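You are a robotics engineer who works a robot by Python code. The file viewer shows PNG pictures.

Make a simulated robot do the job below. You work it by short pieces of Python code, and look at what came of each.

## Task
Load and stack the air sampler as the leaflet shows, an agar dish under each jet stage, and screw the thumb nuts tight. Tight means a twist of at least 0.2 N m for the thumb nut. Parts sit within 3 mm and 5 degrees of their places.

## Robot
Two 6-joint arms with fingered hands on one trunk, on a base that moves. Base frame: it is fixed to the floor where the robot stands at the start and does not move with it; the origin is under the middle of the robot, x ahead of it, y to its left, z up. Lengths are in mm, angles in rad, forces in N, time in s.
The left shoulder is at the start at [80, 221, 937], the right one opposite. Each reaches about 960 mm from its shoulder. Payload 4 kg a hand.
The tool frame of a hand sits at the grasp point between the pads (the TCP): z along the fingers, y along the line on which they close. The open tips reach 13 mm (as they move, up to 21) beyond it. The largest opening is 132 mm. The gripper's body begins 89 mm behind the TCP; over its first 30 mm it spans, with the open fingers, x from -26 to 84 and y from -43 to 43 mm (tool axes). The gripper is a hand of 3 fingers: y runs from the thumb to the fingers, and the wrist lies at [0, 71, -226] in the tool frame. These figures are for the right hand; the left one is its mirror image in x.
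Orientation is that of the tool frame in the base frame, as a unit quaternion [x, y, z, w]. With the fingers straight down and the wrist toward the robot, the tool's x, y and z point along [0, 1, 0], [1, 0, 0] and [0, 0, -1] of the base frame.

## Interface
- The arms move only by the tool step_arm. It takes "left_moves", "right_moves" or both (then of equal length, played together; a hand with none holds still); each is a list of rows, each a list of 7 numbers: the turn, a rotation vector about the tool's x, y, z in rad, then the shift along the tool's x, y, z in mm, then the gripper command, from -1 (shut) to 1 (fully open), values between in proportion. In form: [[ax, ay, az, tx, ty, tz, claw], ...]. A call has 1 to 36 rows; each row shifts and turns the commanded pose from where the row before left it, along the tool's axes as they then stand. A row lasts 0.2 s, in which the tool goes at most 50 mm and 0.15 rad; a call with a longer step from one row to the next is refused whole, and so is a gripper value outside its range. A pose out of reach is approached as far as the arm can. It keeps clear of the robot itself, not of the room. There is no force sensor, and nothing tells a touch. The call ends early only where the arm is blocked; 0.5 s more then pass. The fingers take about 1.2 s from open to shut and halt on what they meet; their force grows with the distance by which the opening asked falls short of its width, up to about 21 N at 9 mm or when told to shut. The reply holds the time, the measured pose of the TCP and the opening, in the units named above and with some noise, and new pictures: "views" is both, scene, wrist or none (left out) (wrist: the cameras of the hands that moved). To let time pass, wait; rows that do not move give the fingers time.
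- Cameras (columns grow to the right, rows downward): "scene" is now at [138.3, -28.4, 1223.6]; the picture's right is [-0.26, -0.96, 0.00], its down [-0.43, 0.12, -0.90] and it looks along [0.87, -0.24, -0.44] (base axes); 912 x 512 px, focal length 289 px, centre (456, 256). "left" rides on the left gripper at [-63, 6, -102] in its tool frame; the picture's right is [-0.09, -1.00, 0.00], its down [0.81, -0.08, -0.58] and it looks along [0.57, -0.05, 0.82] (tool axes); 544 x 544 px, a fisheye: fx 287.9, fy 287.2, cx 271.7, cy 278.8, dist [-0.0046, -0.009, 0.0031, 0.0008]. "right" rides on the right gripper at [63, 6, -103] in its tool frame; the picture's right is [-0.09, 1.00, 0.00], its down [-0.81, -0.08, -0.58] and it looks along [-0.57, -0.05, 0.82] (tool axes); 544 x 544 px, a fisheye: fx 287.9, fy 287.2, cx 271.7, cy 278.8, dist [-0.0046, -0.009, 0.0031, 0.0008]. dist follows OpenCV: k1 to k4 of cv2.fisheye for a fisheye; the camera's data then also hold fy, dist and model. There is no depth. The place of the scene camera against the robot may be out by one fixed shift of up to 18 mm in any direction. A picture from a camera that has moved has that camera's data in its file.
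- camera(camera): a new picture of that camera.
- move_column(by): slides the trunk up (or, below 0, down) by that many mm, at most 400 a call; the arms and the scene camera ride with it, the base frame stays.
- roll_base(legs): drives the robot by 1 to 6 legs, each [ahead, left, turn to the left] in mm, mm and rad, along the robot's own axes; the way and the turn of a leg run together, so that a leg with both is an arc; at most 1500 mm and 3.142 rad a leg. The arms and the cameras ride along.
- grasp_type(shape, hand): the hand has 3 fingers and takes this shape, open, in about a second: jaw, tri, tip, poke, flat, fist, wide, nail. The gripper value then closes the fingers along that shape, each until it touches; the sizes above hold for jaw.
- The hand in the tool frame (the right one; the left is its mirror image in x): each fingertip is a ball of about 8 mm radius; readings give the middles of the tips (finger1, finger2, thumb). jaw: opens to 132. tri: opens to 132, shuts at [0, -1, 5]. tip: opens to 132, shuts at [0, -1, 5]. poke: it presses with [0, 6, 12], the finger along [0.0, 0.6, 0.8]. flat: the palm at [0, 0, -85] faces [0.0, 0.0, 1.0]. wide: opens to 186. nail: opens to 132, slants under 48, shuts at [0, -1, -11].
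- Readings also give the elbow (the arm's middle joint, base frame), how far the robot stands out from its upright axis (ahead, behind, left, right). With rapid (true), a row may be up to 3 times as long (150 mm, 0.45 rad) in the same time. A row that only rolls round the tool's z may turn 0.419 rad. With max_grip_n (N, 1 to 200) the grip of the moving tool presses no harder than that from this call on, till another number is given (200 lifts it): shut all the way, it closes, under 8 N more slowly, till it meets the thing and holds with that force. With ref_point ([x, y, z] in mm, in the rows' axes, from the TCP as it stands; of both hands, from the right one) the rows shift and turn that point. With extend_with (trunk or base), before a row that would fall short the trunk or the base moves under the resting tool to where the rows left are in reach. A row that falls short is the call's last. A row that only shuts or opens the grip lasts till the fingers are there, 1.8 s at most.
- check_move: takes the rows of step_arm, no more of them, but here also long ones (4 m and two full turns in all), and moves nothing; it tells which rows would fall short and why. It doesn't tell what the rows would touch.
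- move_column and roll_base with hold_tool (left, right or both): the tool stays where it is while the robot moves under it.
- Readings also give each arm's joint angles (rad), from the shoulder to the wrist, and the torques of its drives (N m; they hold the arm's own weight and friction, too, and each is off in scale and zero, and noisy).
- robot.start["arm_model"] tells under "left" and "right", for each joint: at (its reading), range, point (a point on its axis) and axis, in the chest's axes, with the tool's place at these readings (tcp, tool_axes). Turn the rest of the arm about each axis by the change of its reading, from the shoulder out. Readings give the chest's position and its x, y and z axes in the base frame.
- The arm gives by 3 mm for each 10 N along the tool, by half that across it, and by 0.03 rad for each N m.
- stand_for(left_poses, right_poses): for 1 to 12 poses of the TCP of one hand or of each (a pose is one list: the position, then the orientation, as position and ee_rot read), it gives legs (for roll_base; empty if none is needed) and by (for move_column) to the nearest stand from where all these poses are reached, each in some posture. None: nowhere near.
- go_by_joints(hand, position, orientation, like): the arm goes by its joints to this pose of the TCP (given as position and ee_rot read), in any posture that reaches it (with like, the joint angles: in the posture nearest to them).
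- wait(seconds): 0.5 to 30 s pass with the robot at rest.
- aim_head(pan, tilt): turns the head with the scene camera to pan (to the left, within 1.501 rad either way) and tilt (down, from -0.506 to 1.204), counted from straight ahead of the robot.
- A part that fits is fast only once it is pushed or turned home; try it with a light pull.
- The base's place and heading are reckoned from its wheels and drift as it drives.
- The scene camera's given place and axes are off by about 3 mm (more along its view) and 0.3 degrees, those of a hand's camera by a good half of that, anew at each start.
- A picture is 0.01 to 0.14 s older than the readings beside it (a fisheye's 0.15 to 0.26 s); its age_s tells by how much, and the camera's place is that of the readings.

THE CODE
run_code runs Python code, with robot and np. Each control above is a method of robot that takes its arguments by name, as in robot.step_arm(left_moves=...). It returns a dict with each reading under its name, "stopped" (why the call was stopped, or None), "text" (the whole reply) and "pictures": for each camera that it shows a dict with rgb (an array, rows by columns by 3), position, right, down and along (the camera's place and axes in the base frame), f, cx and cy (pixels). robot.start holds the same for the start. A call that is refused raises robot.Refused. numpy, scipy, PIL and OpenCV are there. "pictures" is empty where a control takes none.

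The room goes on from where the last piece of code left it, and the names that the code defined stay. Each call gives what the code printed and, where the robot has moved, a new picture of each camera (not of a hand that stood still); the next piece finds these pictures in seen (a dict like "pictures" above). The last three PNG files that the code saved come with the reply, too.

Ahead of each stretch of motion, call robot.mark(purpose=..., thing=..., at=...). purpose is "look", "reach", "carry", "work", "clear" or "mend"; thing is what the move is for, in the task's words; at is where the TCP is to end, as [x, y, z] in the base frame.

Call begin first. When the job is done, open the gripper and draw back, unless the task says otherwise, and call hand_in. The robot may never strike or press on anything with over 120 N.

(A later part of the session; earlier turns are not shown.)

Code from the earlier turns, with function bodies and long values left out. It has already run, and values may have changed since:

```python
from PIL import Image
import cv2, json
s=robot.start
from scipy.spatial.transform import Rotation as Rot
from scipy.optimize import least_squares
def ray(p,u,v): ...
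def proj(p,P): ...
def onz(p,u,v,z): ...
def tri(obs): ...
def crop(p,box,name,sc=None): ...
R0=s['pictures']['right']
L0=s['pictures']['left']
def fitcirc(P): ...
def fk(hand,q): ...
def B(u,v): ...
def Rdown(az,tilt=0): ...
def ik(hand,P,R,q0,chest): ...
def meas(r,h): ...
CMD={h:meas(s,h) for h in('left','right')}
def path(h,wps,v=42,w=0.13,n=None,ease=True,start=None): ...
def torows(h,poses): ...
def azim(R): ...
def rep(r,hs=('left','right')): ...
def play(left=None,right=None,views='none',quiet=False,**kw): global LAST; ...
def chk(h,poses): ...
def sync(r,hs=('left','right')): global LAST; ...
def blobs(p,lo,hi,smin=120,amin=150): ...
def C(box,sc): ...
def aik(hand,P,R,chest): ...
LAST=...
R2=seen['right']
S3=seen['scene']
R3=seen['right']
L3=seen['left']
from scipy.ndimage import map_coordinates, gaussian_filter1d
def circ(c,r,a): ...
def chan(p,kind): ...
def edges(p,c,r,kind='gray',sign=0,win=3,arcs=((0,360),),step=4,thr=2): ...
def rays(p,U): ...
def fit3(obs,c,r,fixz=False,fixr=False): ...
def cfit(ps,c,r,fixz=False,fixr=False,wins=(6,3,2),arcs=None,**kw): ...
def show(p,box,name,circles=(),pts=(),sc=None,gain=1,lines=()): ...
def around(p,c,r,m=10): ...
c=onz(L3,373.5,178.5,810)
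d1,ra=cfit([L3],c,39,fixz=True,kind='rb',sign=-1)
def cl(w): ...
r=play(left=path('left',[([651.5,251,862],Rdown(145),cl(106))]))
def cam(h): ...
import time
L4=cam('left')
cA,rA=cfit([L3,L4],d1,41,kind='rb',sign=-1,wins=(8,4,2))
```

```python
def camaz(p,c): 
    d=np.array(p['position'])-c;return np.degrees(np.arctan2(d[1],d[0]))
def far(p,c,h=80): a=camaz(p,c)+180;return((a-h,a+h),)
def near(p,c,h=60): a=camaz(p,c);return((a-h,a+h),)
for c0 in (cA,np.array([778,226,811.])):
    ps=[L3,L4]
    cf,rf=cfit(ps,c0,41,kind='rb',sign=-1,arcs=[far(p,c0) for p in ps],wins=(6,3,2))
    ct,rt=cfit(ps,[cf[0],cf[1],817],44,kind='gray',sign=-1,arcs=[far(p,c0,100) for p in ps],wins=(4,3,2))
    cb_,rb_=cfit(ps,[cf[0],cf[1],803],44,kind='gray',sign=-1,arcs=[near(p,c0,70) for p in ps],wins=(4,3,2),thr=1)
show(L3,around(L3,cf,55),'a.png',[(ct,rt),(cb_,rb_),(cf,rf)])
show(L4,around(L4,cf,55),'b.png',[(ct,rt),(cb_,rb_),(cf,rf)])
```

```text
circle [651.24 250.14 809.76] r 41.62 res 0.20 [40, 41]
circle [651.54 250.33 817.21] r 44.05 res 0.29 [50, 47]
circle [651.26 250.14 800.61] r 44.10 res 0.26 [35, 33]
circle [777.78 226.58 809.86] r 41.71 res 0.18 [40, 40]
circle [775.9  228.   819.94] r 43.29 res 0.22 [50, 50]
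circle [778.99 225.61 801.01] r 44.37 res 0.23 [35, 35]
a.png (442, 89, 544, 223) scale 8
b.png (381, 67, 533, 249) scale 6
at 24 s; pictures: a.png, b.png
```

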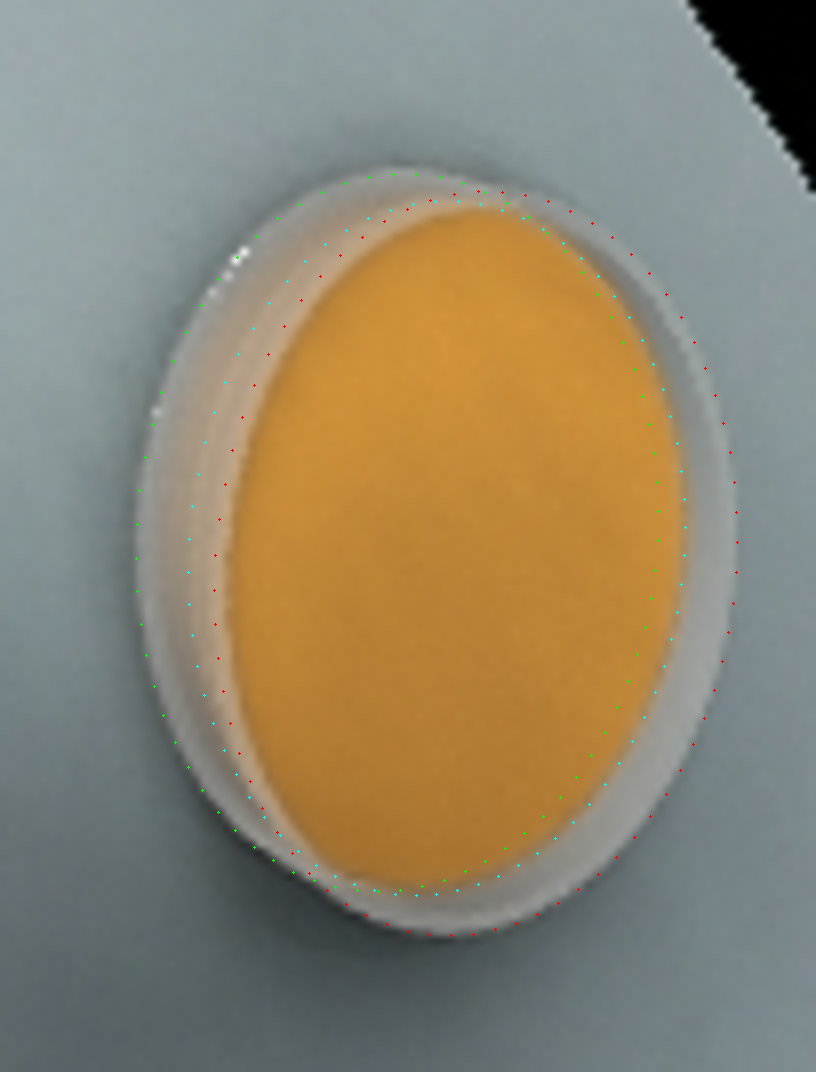

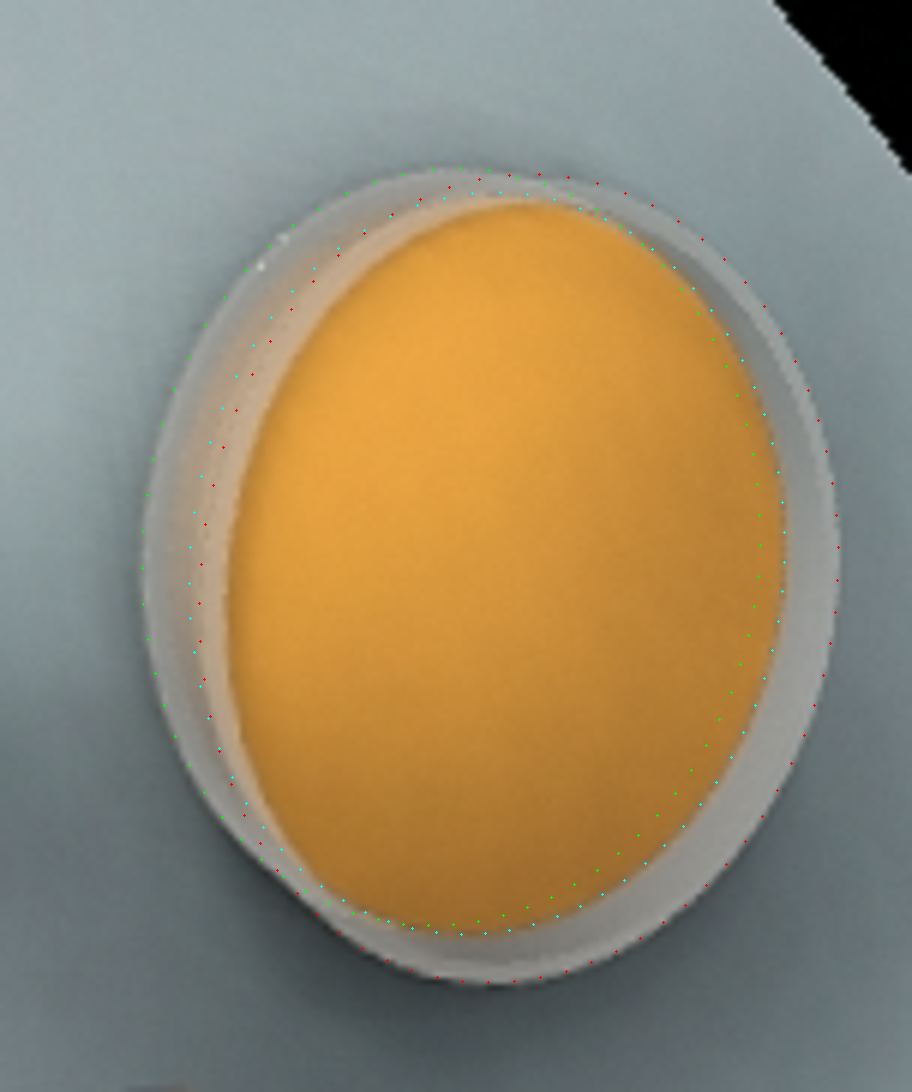

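```python
robot.mark(purpose='reach',thing='agar dish',at=[651.8,250.2,816.5])
r=play(left=path('left',[([651.8,250.2,816.5],None,None)],v=25))
def grip(h,w,n=None,rows=1):
    kw={} if n is None else dict(max_grip_n=n)
    r=play(**{h:[(CMD[h][0],CMD[h][1],-1. if w is None else cl(w))]*rows},**kw);print(r[h+'_fingertips']);return r
L5=cam('left')
r=grip('left',None,8)
time.sleep(.4);L6=cam('left')
def tips(r,h):
    P,R=meas(r,h);return [P+R@np.array(t) for t in r[h+'_fingertips']]
show(L6,(100,120,460,420),'a.png',[([651.4,250.2,817],44)],tips(r,'left'))
```

```text
left P [649.5 248.7 817.2] az 145.3 err [-2.3 -1.5  0.7] [-0.002 -0.001  0.005] w 108.2 q [ 0.52 -0.12  0.    2.04  0.62 -1.57  2.14]
t 25.6 stopped None chest [223.9, -91.2, 1335.2]
left P [649.3 249.  816.7] az 145.3 err [-2.5 -1.2  0.2] [-0.002 -0.001  0.005] w 83.1 q [ 0.52 -0.12  0.    2.04  0.62 -1.57  2.14]
t 27.4 stopped None chest [223.9, -91.1, 1335.2]
[[-11.7, 49.5, 5.3], [11.8, 50.0, 4.9], [-0.1, -50.0, 4.5]]
a.png (100, 120, 460, 420) scale 3
at 27 s; pictures: scene, left, a.png
```

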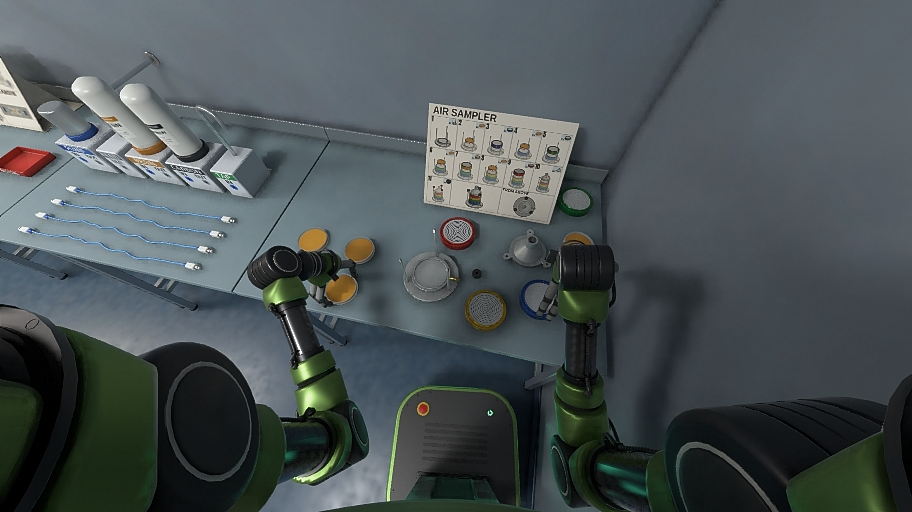

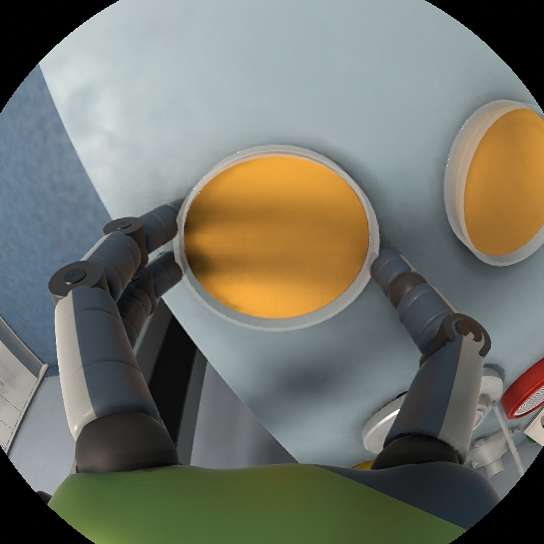

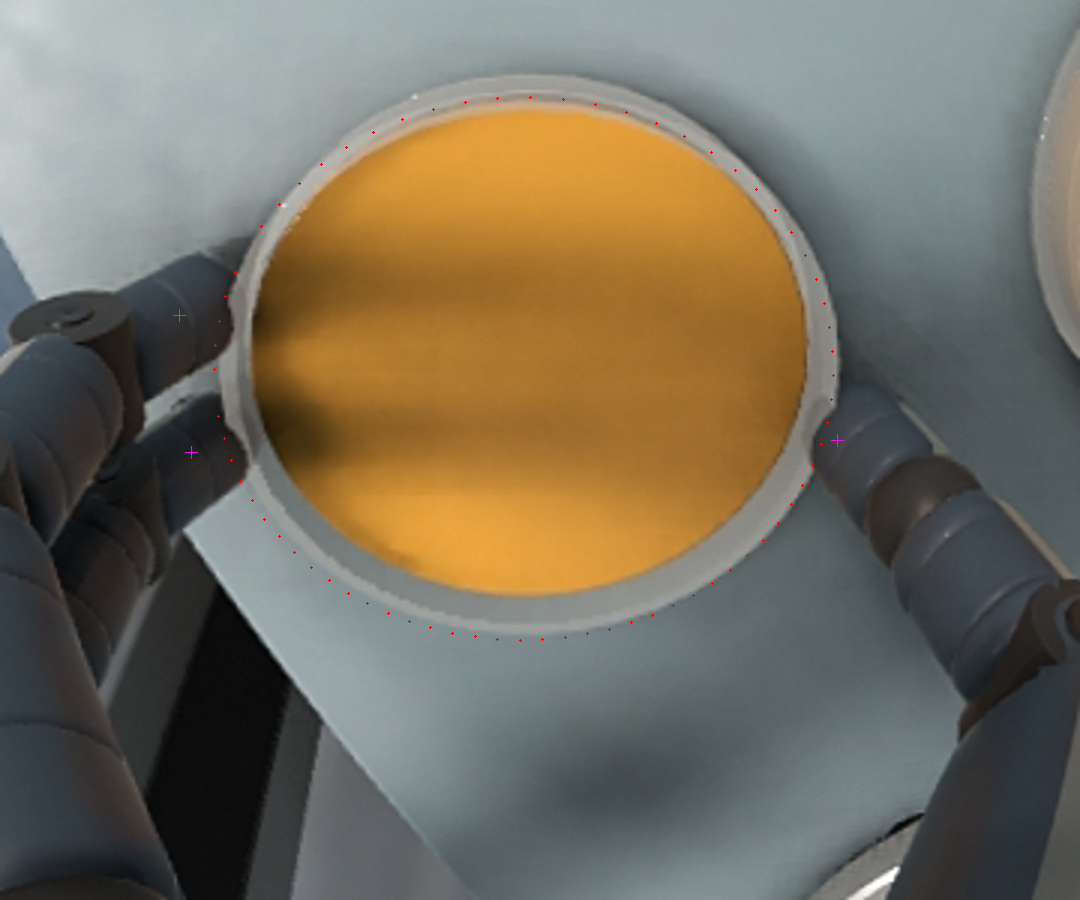

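```python
ct5,_=cfit([L5],[651.4,250.2,817],44,kind='gray',sign=-1,arcs=[far(L5,cA,75)],wins=(4,3,2),fixr=True,fixz=True)
cf5,_=cfit([L5],[651.4,250.2,810],41.7,kind='rb',sign=-1,arcs=[far(L5,cA,100)],wins=(4,3,2),fixr=True)
cf6,_=cfit([L6],[651.4,250.2,810],41.7,kind='rb',sign=-1,arcs=[far(L6,cA,100)],wins=(6,3,2),fixr=True)
cfit([L3,L4,L5],[651.4,250.2,810],41.7,kind='rb',sign=-1,arcs=[far(p,cA,100) for p in (L3,L4,L5)],wins=(4,3,2))
P,R=meas(LAST,'left')
print('dish in tool',R.T@(cf6-P))
for i in range(4):
    r=robot.camera(camera='left');p=r['pictures']['left']
    if 'left_position' in r:
        P,R=meas(r,'left');print(P,r['left_fingertips'],R.T@(p['position']-P),R.T@p['along'],p['position'])
    else: print(r.keys(),p['position'],R.T@(p['position']-P))
```

```text
circle [653.1  251.48 817.  ] r 44.00 res 0.21 [38]
circle [652.21 250.02 808.11] r 41.70 res 0.07 [50]
circle [652.18 249.99 808.41] r 41.70 res 0.07 [50]
circle [651.98 249.69 807.39] r 41.95 res 0.16 [50, 35, 50]
dish in tool [-2.466 -1.787  8.294]
dict_keys(['stopped', 'text', 'taken', 'pictures']) [680.4 304.5 919.6] [ -63.236    5.864 -102.969]
dict_keys(['stopped', 'text', 'taken', 'pictures']) [680.4 304.5 919.6] [ -63.236    5.864 -102.969]
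dict_keys(['stopped', 'text', 'taken', 'pictures']) [680.4 304.5 919.6] [ -63.236    5.864 -102.969]
dict_keys(['stopped', 'text', 'taken', 'pictures']) [680.4 304.5 919.6] [ -63.236    5.864 -102.969]
at 27 s; pictures: none, as the robot has not moved
```

```python
def fix(p,h,r=None):
    """apply mount offset (tool frame) to a hand picture"""
    q=dict(p);A=np.c_[p['right'],p['down'],p['along']];Rt=A@CAMR[h].T
    q['position']=np.array(p['position'])+Rt@DEL[h];q['Rt']=Rt;q['P']=np.array(p['position'])-Rt@CAMP[h];return q
CAMR={};CAMP={}
for h,p in(('left',L0),('right',R0)):
    P,R=meas(s,h);CAMR[h]=R.T@np.c_[p['right'],p['down'],p['along']];CAMP[h]=R.T@(p['position']-P);print(h,CAMP[h],CAMR[h])
DEL={'left':np.array([2.7,2.5,0]),'right':np.zeros(3)}
show(fix(L6,'left'),(100,180,460,340),'a.png',[],tips(LAST,'left'),sc=4)
show(R3,(60,180,500,380),'b.png',[],tips(LAST,'right'),sc=3,gain=1.5)
Rc=C((240,240),5)
for n,uv,z in [('rodRfoot',(482,660),818),('rodBfoot',(162,828),818),('c',(388,822),828)]: print(n,onz(R3,*Rc(*uv),z))
crop(S3,(390,215,500,320),'c.png',10)
```

```text
left [ -64.016    6.35  -102.989] [[-0.092  0.815  0.573]
 [-0.996 -0.076 -0.052]
 [ 0.001 -0.575  0.818]]
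right [  61.789    3.988 -101.511] [[-0.094 -0.814 -0.573]
 [ 0.996 -0.078 -0.053]
 [-0.002 -0.576  0.818]]
a.png (100, 180, 460, 340) scale 4
b.png (60, 180, 500, 380) scale 3
rodRfoot [652.71  -59.007 818.   ]
rodBfoot [762.453 -20.357 818.   ]
c [697.012  -8.49  828.   ]
c.png (390, 215, 500, 320) scale 10
at 27 s; pictures: a.png, b.png, c.png
```

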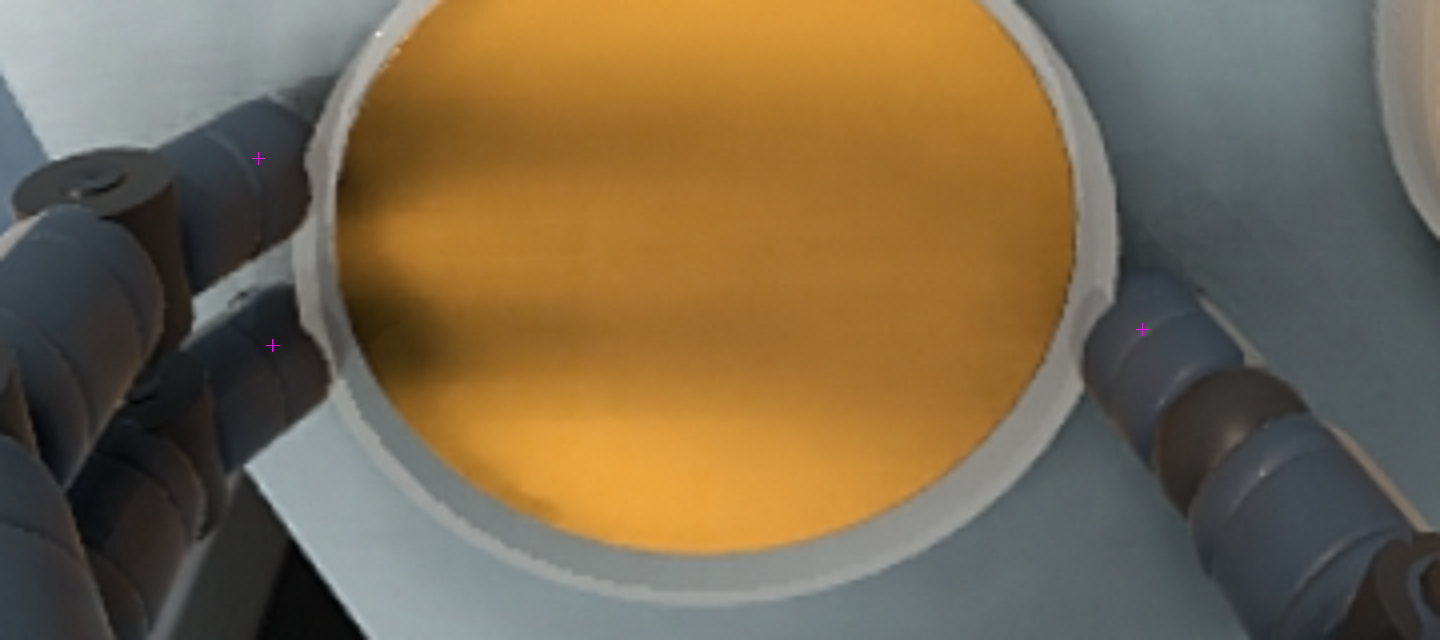

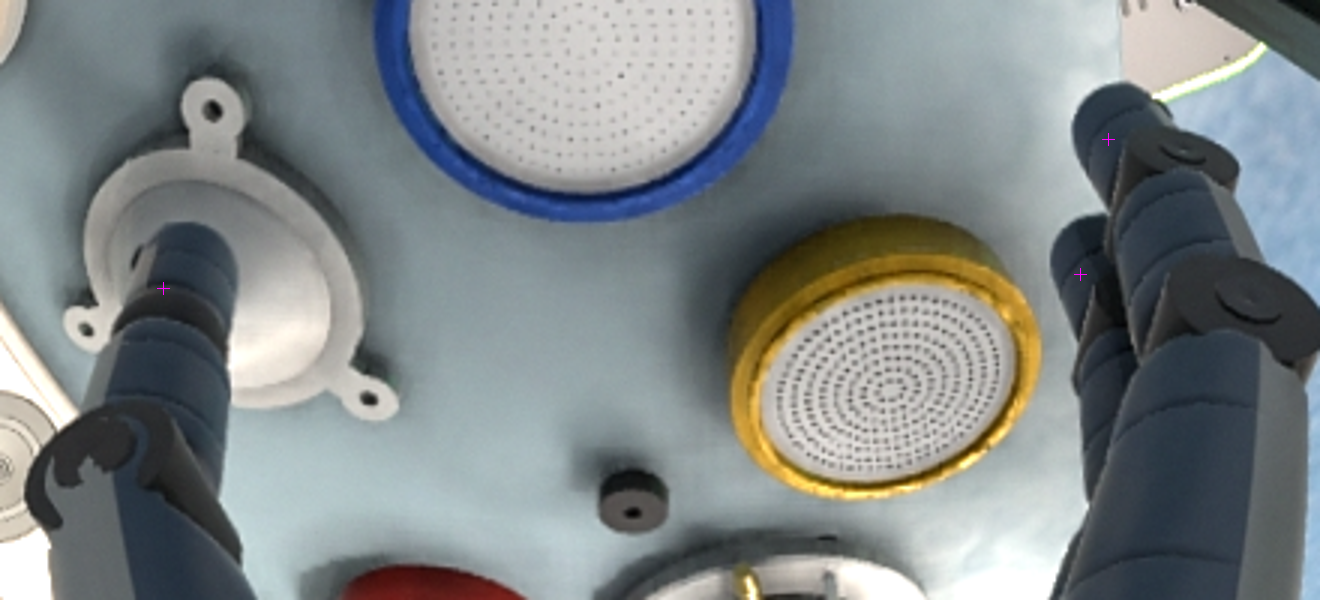

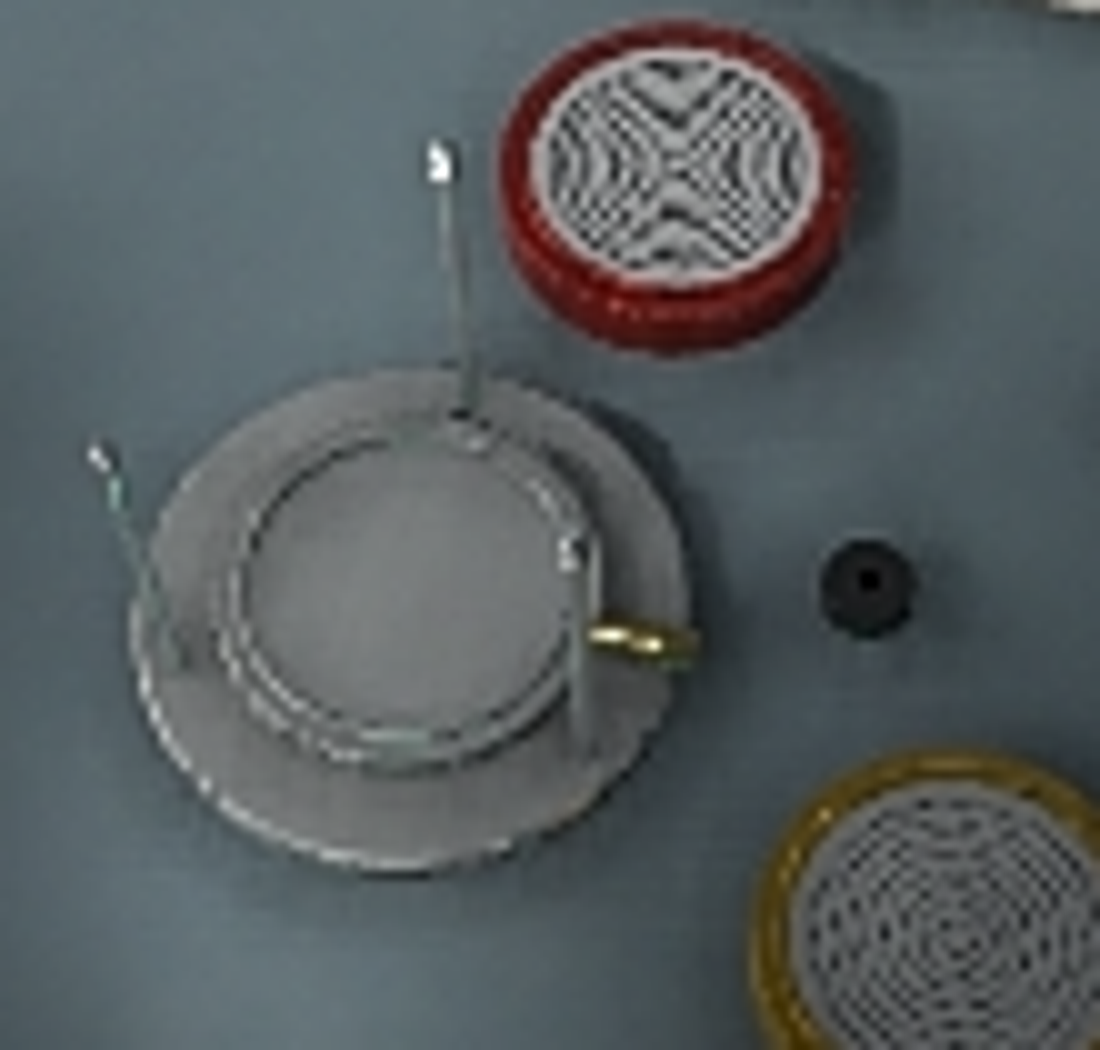

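```python
def lim(h,pl):
    ch=np.array(LAST['chest position']);qs=np.array([aik(h,p,r,ch) for p,r,c in pl]);print('qmin',qs.min(0).round(2),'qmax',qs.max(0).round(2))
    t=robot.check_move(**{h+'_moves':torows(h,pl[:36])})['text'].split('\n')[0];print(t);return 'fall short' not in t
pl=path('left',[([652,249,845],None,None),([668,205,945],None,None),([685,120,992],None,None),([698,-3,992],Rdown(144),None)],v=36)
if lim('left',pl):
    robot.mark(purpose='carry',thing='agar dish',at=[698,-3,992])
    r=play(left=pl);print(r['left_fingertips'])
    time.sleep(.4);L7=cam('left');R7=cam('right')
```

```text
qmin [-0.26 -0.09  0.    2.07  0.24 -1.89  2.17] qmax [ 0.5   0.19  0.    2.35  0.62 -1.61  2.91]
every row is in reach
left P [695.3  -6.4 993.2] az 144.6 err [-2.7 -3.4  1.2] [0.003 0.004 0.011] w 82.6 q [-0.27  0.18  0.    2.3   0.22 -1.8   2.92]
t 30.3 stopped None chest [224.3, -91.9, 1336.6]
[[-11.7, 49.5, 5.3], [11.7, 49.5, 4.4], [-0.1, -50.0, 4.5]]
at 30 s; pictures: scene, left
```

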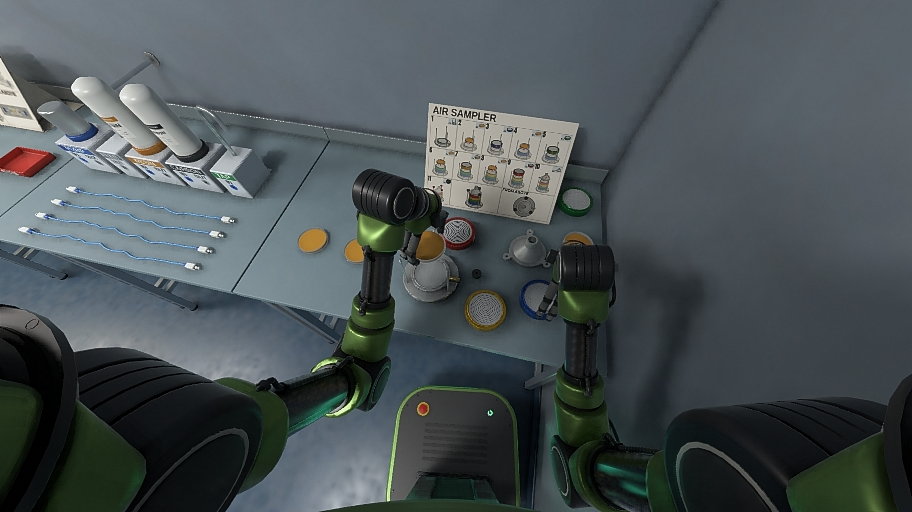

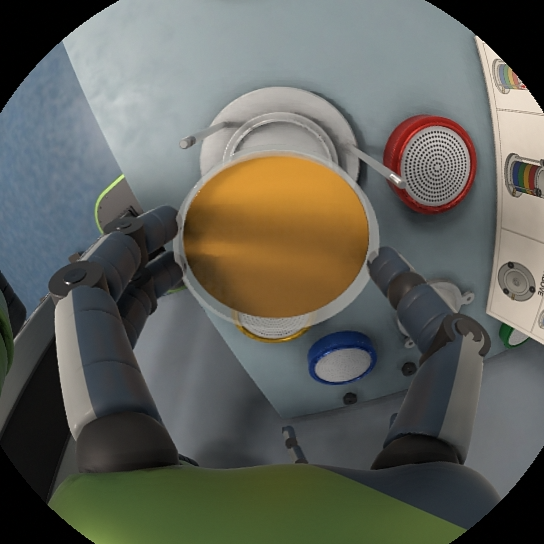

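```python
L7f=fix(L7,'left')
show(L7f,(170,70,420,230),'a.png',sc=5)
show(R7,(250,345,390,440),'b.png',sc=9)
P,R=meas(LAST,'left');print(R.T@(L7['position']-P),L7f['P']-P, Rot.from_matrix(L7f['Rt']@R.T).as_rotvec())
P,R=meas(LAST,'right');print(R.T@(R7['position']-P))
```

```text
a.png (170, 70, 420, 230) scale 5
b.png (250, 345, 390, 440) scale 9
[ -64.99     5.156 -102.674] [ 1.528  0.058 -0.3  ] [-0.001 -0.001 -0.002]
[  62.284    7.313 -101.741]
at 30 s; pictures: a.png, b.png
```

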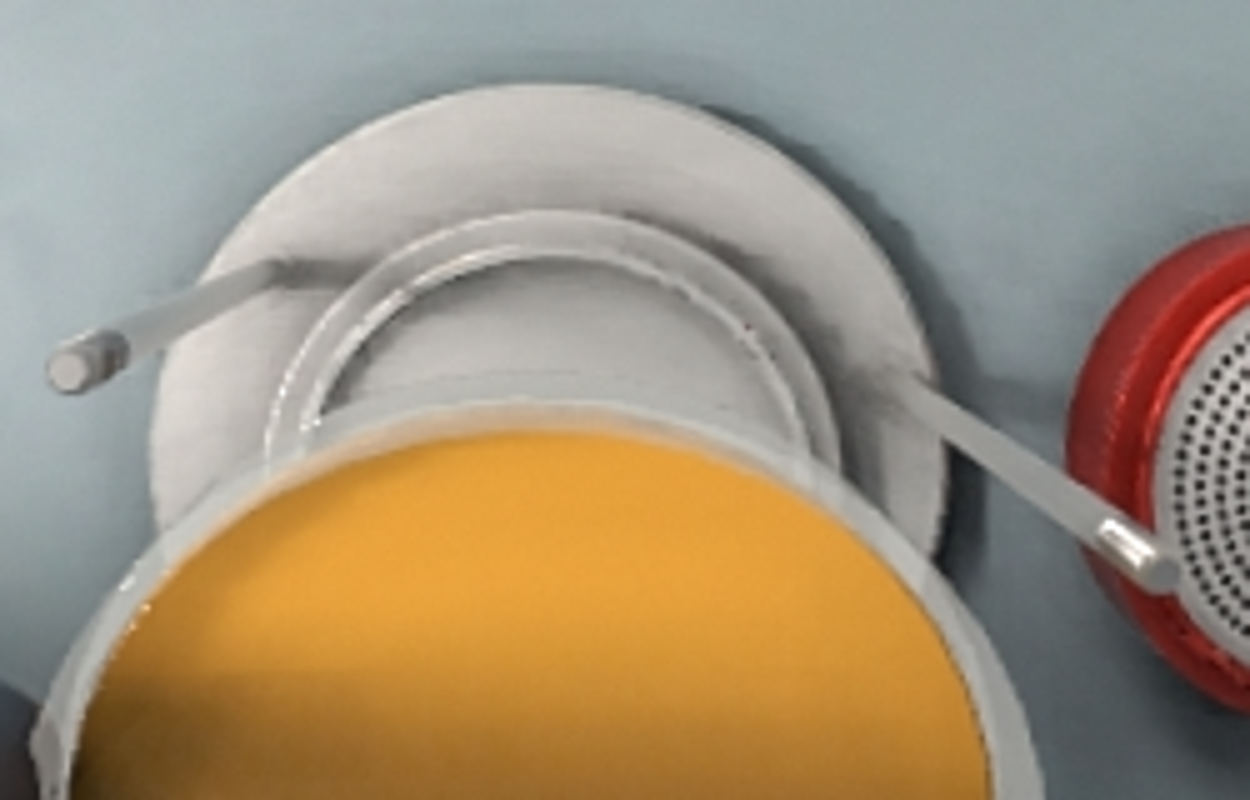

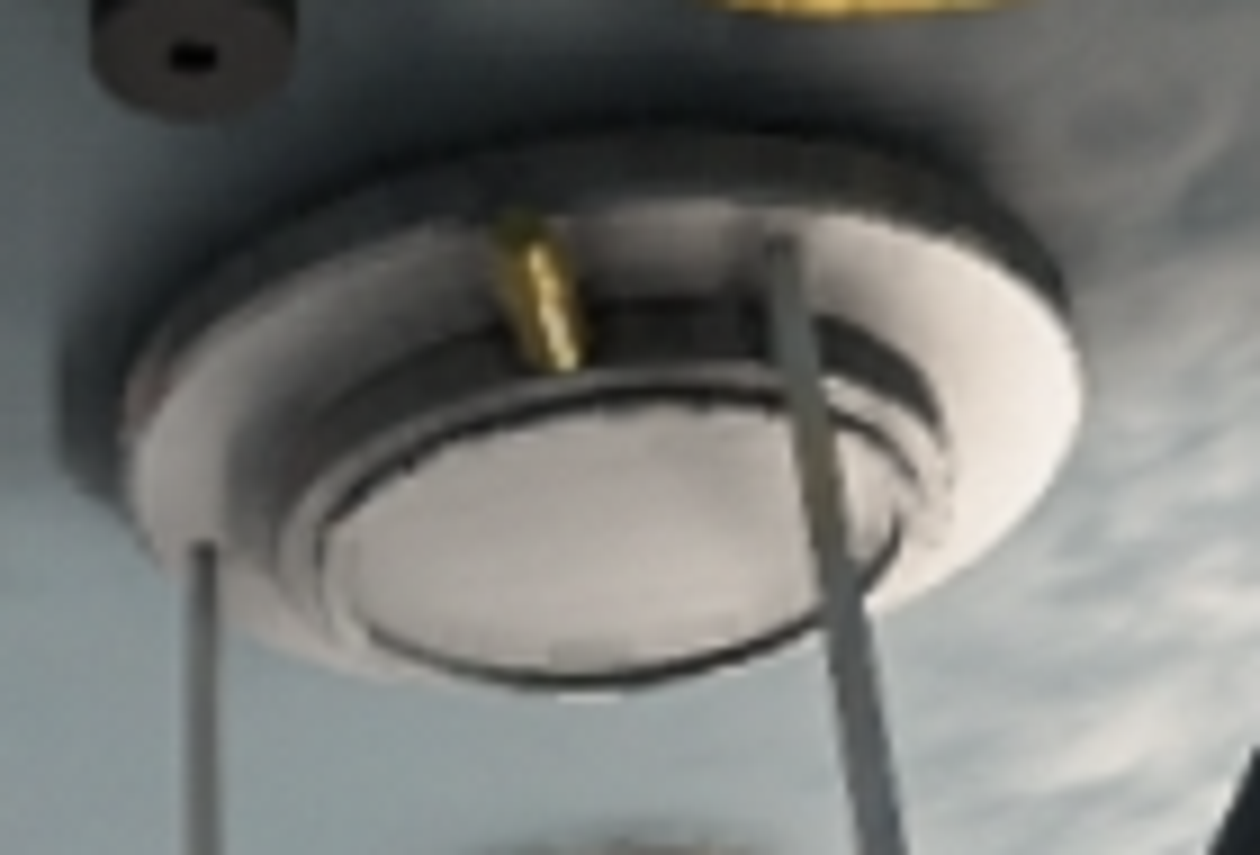

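```python
CAMP={'left':np.array([-63.5,5.8,-102.6]),'right':np.array([62.6,5.9,-102.6])}
DEL['left']=np.array([2.7,2.5,0]);L7f=fix(L7,'left')
La=C((170,70),5);Rb=C((250,345),9)
def pts(f,l): return np.array([f(*x) for x in l])
rimL=pts(La,[(152,450),(163,370),(235,225),(330,145),(430,100),(540,83),(650,97),(760,150),(850,230),(910,315),(946,480),(938,540)])
rimR=pts(Rb,[(130,480),(160,385),(250,310),(380,248),(480,218),(680,200),(850,212),(960,250),(1040,310),(1082,400),(1050,490),(960,565),(160,570),(260,640),(340,670)])
pedL=pts(La,[(264,440),(285,385),(340,305),(420,245),(500,215),(550,209),(630,218),(720,258),(790,325),(830,400),(840,450)])
pedR=pts(Rb,[(277,550),(310,480),(400,420),(490,388),(640,366),(750,362),(860,385),(930,435),(952,490),(300,625)])
ringL=pts(La,[(306,425),(335,360),(395,298),(470,260),(540,250),(620,258),(700,295),(760,350),(795,410)])
ringR=pts(Rb,[(330,545),(400,475),(500,430),(650,405),(750,405),(880,455),(905,510),(870,595),(750,665),(600,695),(480,685),(370,640)])
for n,a,b,z,r_ in[('rim',rimL,rimR,815,80),('ped',pedL,pedR,828,54),('ring',ringL,ringR,831,47)]:
    print(n,fit3([(L7f,a),(R7,b)],np.array([697,-5,z]),r_));print('   L only',fit3([(L7f,a)],np.array([697,-5,z]),r_,fixz=True))
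for n,uv in[('rodL',(66,372)),('rodB',(1162,572))]: print(n,[onz(L7f,*La(*uv),z) for z in(940,945,950)])
for n,uv in[('rodLf',(275,272)),('rodBf',(893,385))]: print(n,[onz(L7f,*La(*uv),z) for z in(812,818)])
print(tri([(L7f,*La(893,385)),(R7,*Rb(203,548))]))
cD,_=cfit([L7f],L7f['P']+[0,0,-8],41.7,kind='rb',sign=-1,arcs=[far(L7f,L7f['P'],100)],wins=(8,3,2),fixr=True)
print('TCP',L7f['P'],'dish-TCP',cD-L7f['P'],'cmd',CMD['left'][0])
```

```text
rim (array([699.623,  -6.07 , 818.934]), np.float64(76.76127377692237), 0.29997069578143076)
   L only (array([699.757,  -8.463, 815.   ]), np.float64(79.21005977437983), 0.16508527843356163)
ped (array([700.2  ,  -7.914, 833.056]), np.float64(54.07236257103225), 0.4135856206329505)
   L only (array([700.575,  -8.702, 828.   ]), np.float64(54.46471334967944), 0.11279384388492644)
ring (array([698.628,  -6.93 , 835.003]), np.float64(46.65482741920079), 0.8117506079955695)
   L only (array([699.557,  -8.994, 831.   ]), np.float64(48.00554348225766), 0.14437968435997883)
rodL [array([673.147,  56.032, 940.   ]), array([674.826,  55.792, 945.   ]), array([676.505,  55.552, 950.   ])]
rodB [array([770.487, -25.067, 940.   ]), array([769.044, -22.706, 945.   ]), array([767.601, -20.345, 950.   ])]
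rodLf [array([676.067,  55.198, 812.   ]), array([677.112,  55.057, 818.   ])]
rodBf [array([769.159, -23.26 , 812.   ]), array([768.237, -21.743, 818.   ])]
(array([765.736, -20.111, 821.49 ]), [array([-2.1,  0.2]), array([-1.4,  0.3])])
circle [695.69  -4.86 984.88] r 41.70 res 0.07 [50]
TCP [696.68   -5.603 993.29 ] dish-TCP [-0.992  0.739 -8.406] cmd [698.  -3. 992.]
at 30 s; pictures: none, as the robot has not moved
```

```python
def snap(h):
    time.sleep(.35);p=fix(cam(h),h);return p
robot.mark(purpose='carry',thing='agar dish',at=[700.7,-9.5,866])
r=play(left=path('left',[([702,-7,960],Rdown(145),None),([702,-7,865],None,None)],v=30))
L8=snap('left');R8=snap('right');print(L8['P'],azim(L8['Rt']))
show(L8,(100,50,460,380),'a.png',[([699.7,-8.7,815],79.2),([699.7,-8.7,830],54.3),([699.7,-8.7,834],47.3)],sc=4)
show(R8,(250,345,390,470),'b.png',sc=9)
```

```text
left P [700.6 -10.3 867.1] az 145.0 err [-1.4 -3.3  2.1] [-0.002  0.004  0.   ] w 82.6 q [-0.27 -0.01  0.    2.08  0.21 -1.41  2.85]
t 32.0 stopped None chest [224.1, -91.6, 1336.6]
[702.048  -9.501 867.491] 145.07414025869423
a.png (100, 50, 460, 380) scale 4
b.png (250, 345, 390, 470) scale 9
at 32 s; pictures: scene, left, a.png, b.png
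```

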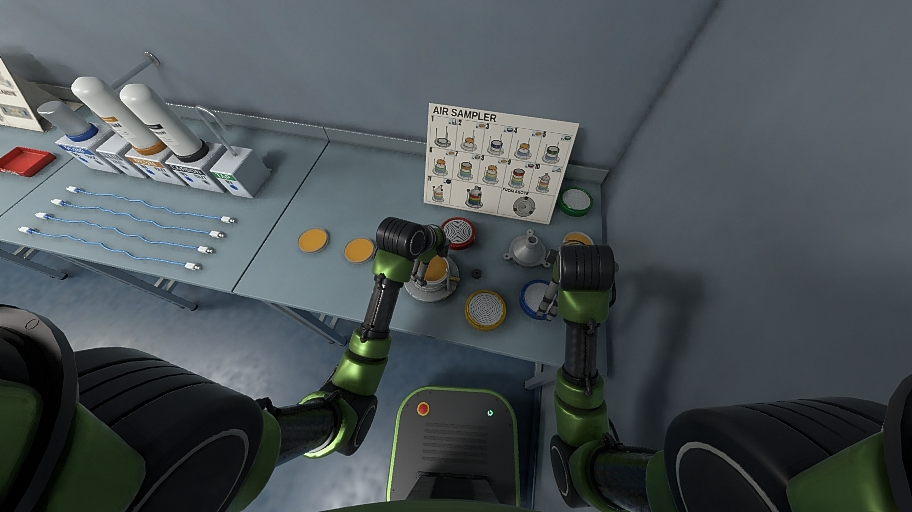

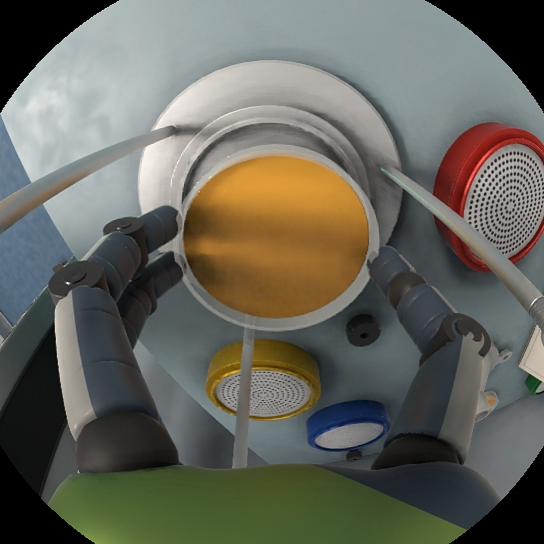

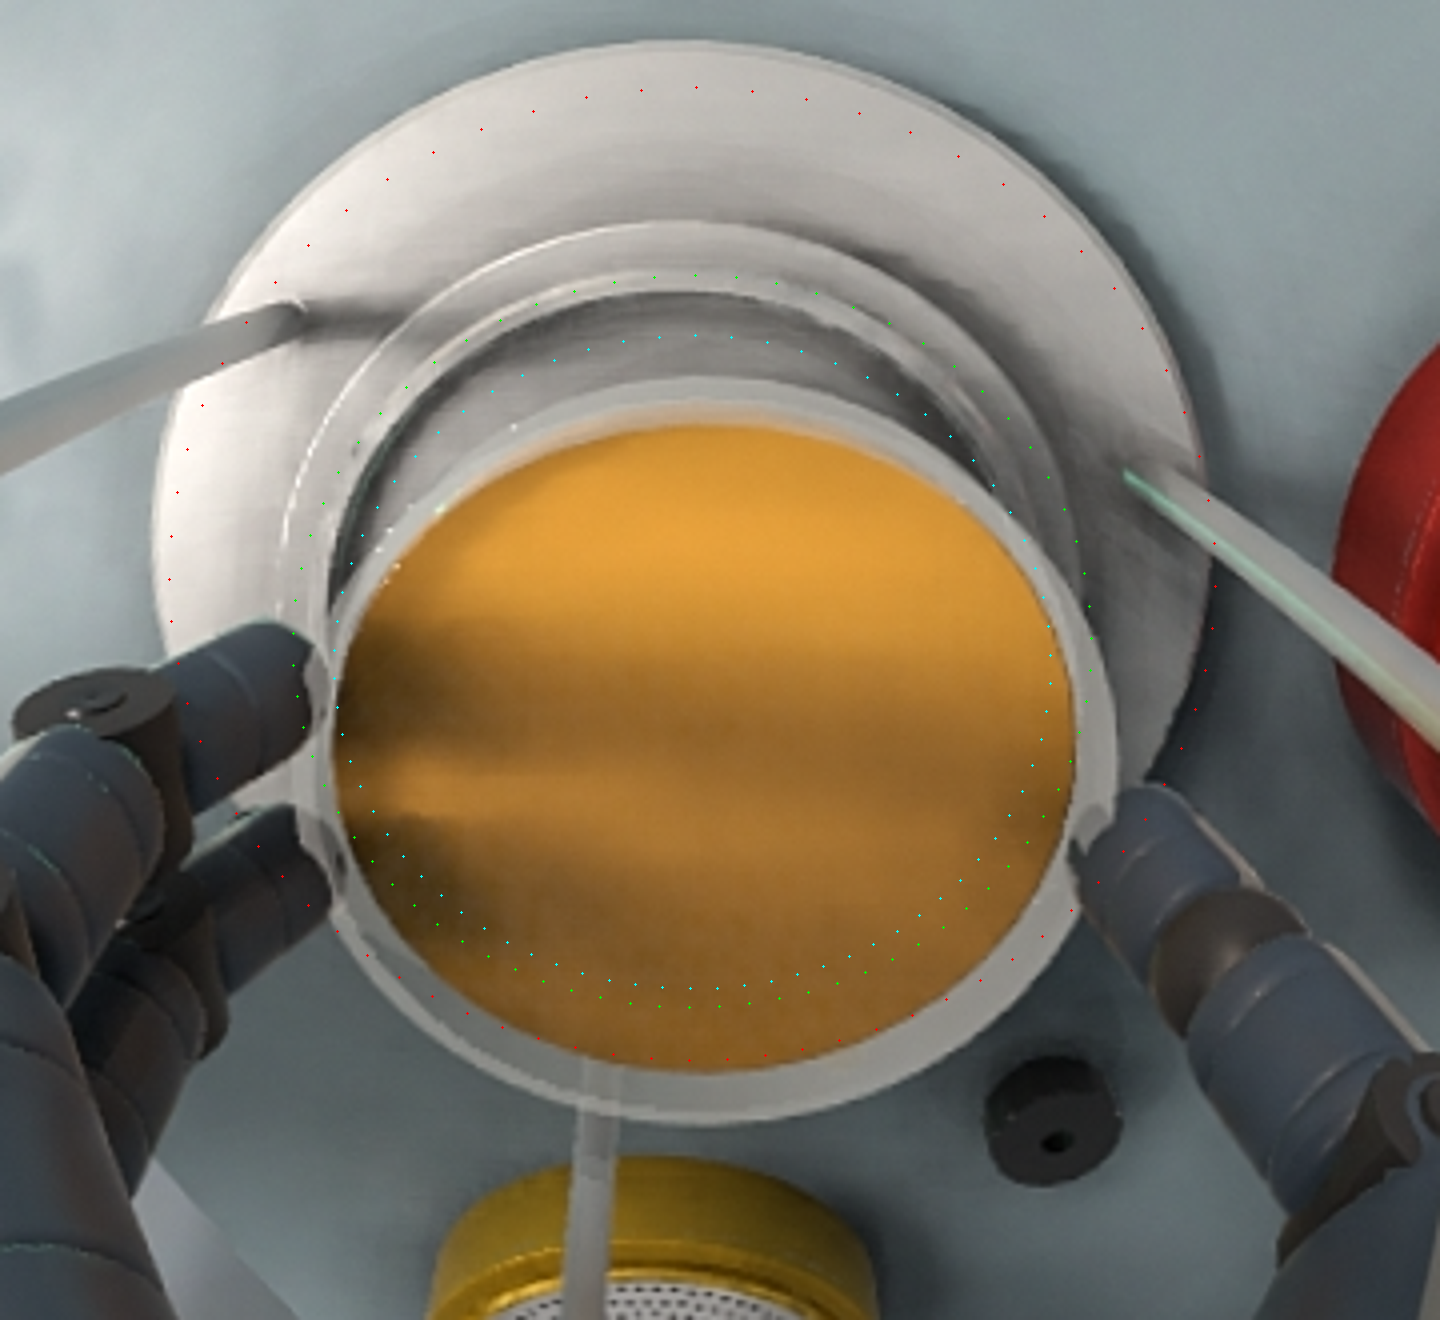

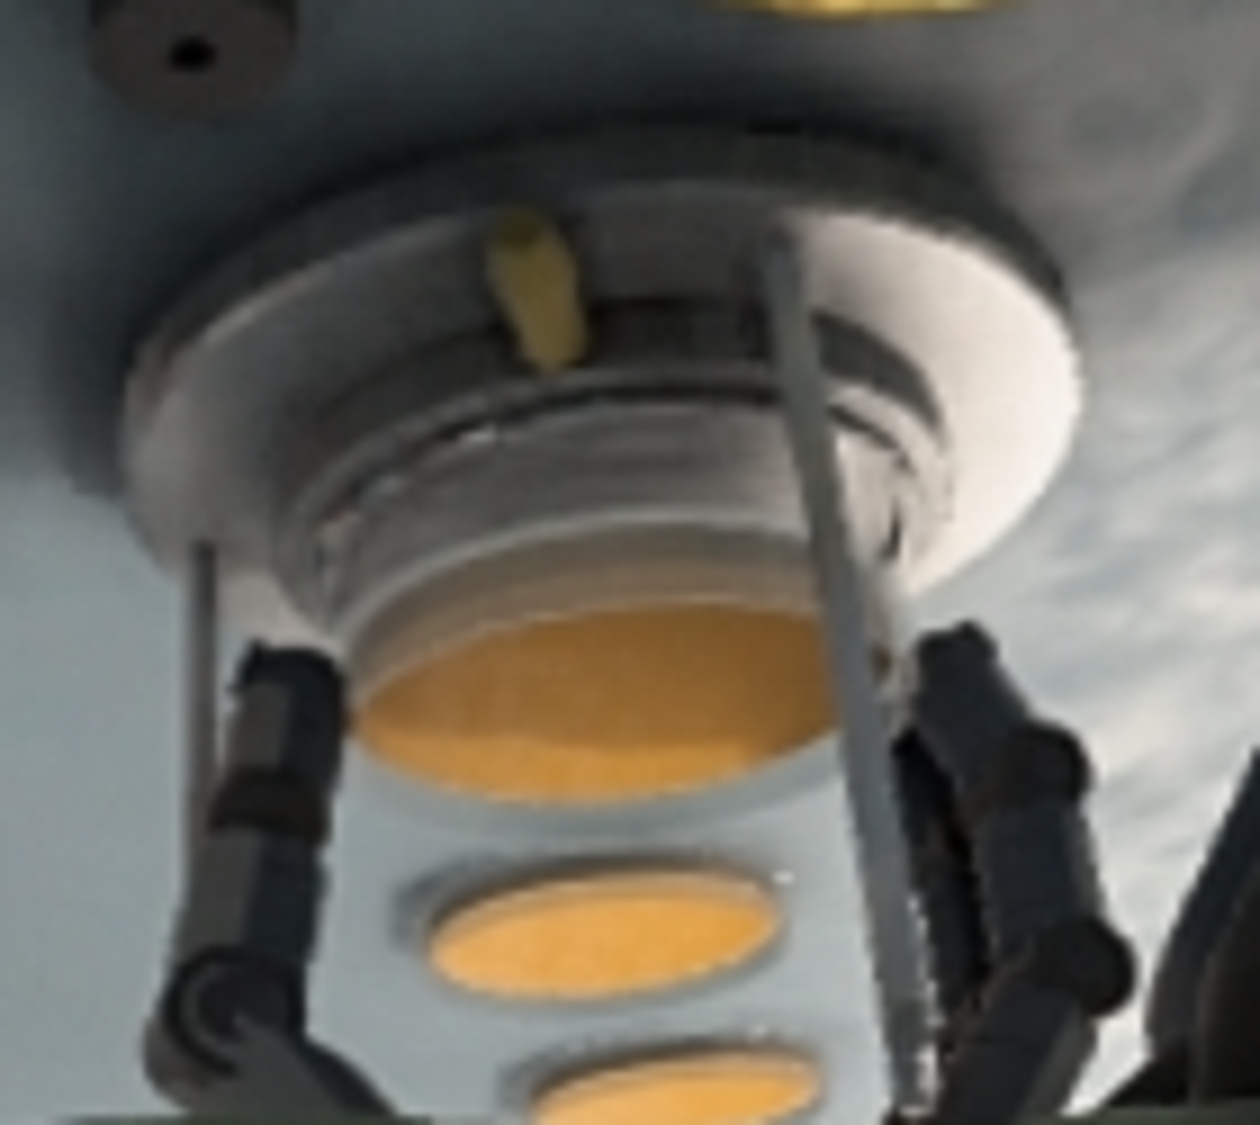

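```python
r=robot.wait(seconds=0.6);LAST=r;print(r['time'],r['left_position'],r['chest position'],r['robot x, y, heading'])
L9=snap('left');R9=snap('right');print(L9['P'],L8['P'],L9['age_s'],L8['age_s'],L7['age_s'])
for p in (L8,L9):
    c0=np.array([701,-2,815.])
    cfit([p],c0,79.2,kind='gray',sign=-1,arcs=[((-40,140),)],wins=(12,5,2),fixz=True)
    cfit([p],c0,79.2,kind='gray',sign=-1,arcs=[((-40,140),)],wins=(12,5,2),fixr=True)
cfit([L7f],[699.7,-8.7,815],79.2,kind='gray',sign=-1,arcs=[((-40,140),)],wins=(5,2),fixz=True)
cfit([L7f,L9],[699.7,-5,815],79.2,kind='gray',sign=-1,arcs=[((-40,140),)]*2,wins=(12,5,2))
for p in (L7f,L8,L9): print(p['position'],p['along'],p['right'],p['down'],Rot.from_matrix(p['Rt']@Rdown(145).T).as_rotvec())
print(np.abs(L8['rgb'].astype(float)-L9['rgb']).mean())
```

```text
32.6 [700.7, -10.4, 867.2] [224.0, -91.6, 1336.6] [224.8, -89.2, -0.003]
[702.111  -9.526 867.479] [702.048  -9.501 867.491] 0.253 0.254 0.24
circle [701.4   -1.79 815.  ] r 79.02 res 0.09 [40]
circle [701.34  -1.9  814.65] r 79.20 res 0.09 [40]
circle [700.39  -1.97 815.  ] r 79.58 res 0.05 [38]
circle [700.54  -1.75 815.74] r 79.20 res 0.05 [38]
circle [700.17  -8.36 815.  ] r 79.09 res 0.09 [42]
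circle [701.33  -0.54 819.7 ] r 77.15 res 0.06 [9, 37]
[ 725.497   48.554 1095.908] [-0.292 -0.495 -0.818] [ 0.864 -0.504 -0.004] [-0.41  -0.708  0.575] [ 0.002  0.003 -0.009]
[730.304  45.118 970.009] [-0.287 -0.499 -0.817] [ 0.869 -0.495 -0.003] [-0.403 -0.711  0.576] [-0.     0.002  0.001]
[730.304  45.118 970.007] [-0.287 -0.499 -0.817] [ 0.869 -0.495 -0.003] [-0.404 -0.711  0.576] [-0.001  0.002  0.001]
4.614023527609573
at 33 s; pictures: scene
```

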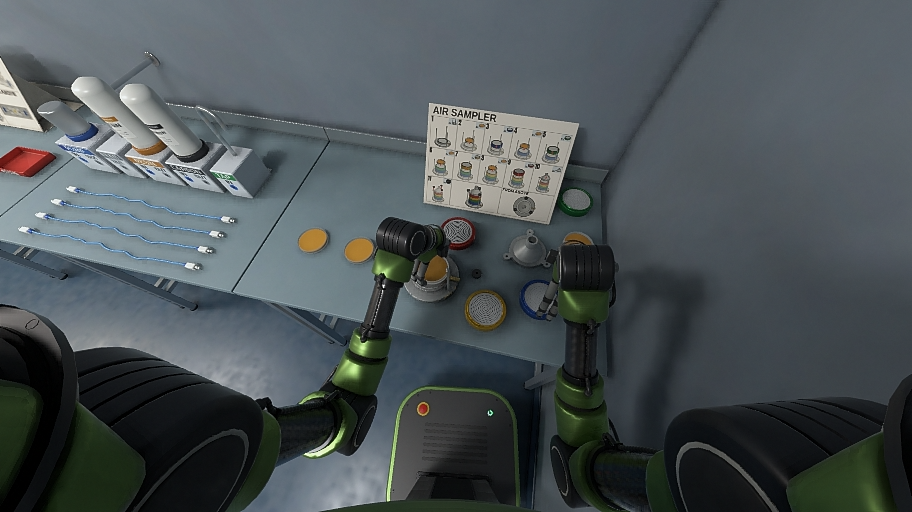

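```python
def snap(*hs):
    global LAST
    LAST=robot.wait(seconds=0.5)
    o=[fix(cam(h),h) for h in hs];return o[0] if len(o)==1 else o
c0=np.array([700.4,-1.9,830.])
cfit([L9],c0,54.3,kind='gray',sign=-1,arcs=[((-30,140),)],wins=(4,2),fixz=True)
cr,rr=cfit([L9],[700.4,-1.9,834],46.5,kind='gray',sign=1,arcs=[((10,130),)],wins=(4,2),fixz=True)
cD,_=cfit([L9],L9['P']+[0,0,-8],41.7,kind='rb',sign=-1,arcs=[far(L9,L9['P'],100)],wins=(8,3,2),fixr=True)
print(cD-L9['P'])
cDb,_=cfit([L9],cD+[0,0,-9],44,kind='gray',sign=-1,arcs=[near(L9,cD,40)],wins=(3,2),fixz=True,fixr=True)
cDt,_=cfit([L9],cD+[0,0,7],44,kind='gray',sign=-1,arcs=[far(L9,cD,60)],wins=(3,2),fixz=True,fixr=True)
show(L9,(130,50,420,340),'a.png',[([700.4,-1.9,815],79.6),([700.4,-1.9,830],54.5),(cr,rr),(cD+[0,0,-9],44),(cD+[0,0,7],44)],sc=4)
show(R9,(250,345,390,470),'b.png',[([700.4,-1.9,815],79.6),([700.4,-1.9,830],54.5),([700.4,-1.9,834],47.5),(cD+[0,0,-9],44)],sc=9)
```

```text
circle [700.63  -1.55 830.  ] r 54.10 res 0.08 [42]
circle [700.6   -1.71 834.  ] r 45.88 res 0.09 [29]
circle [701.11  -8.95 859.03] r 41.70 res 0.07 [50]
[-1.     0.572 -8.447]
circle [701.56  -8.87 850.03] r 44.00 res 0.08 [20]
circle [700.91  -9.46 866.03] r 44.00 res 0.20 [30]
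a.png (130, 50, 420, 340) scale 4
b.png (250, 345, 390, 470) scale 9
at 33 s; pictures: a.png, b.png
```

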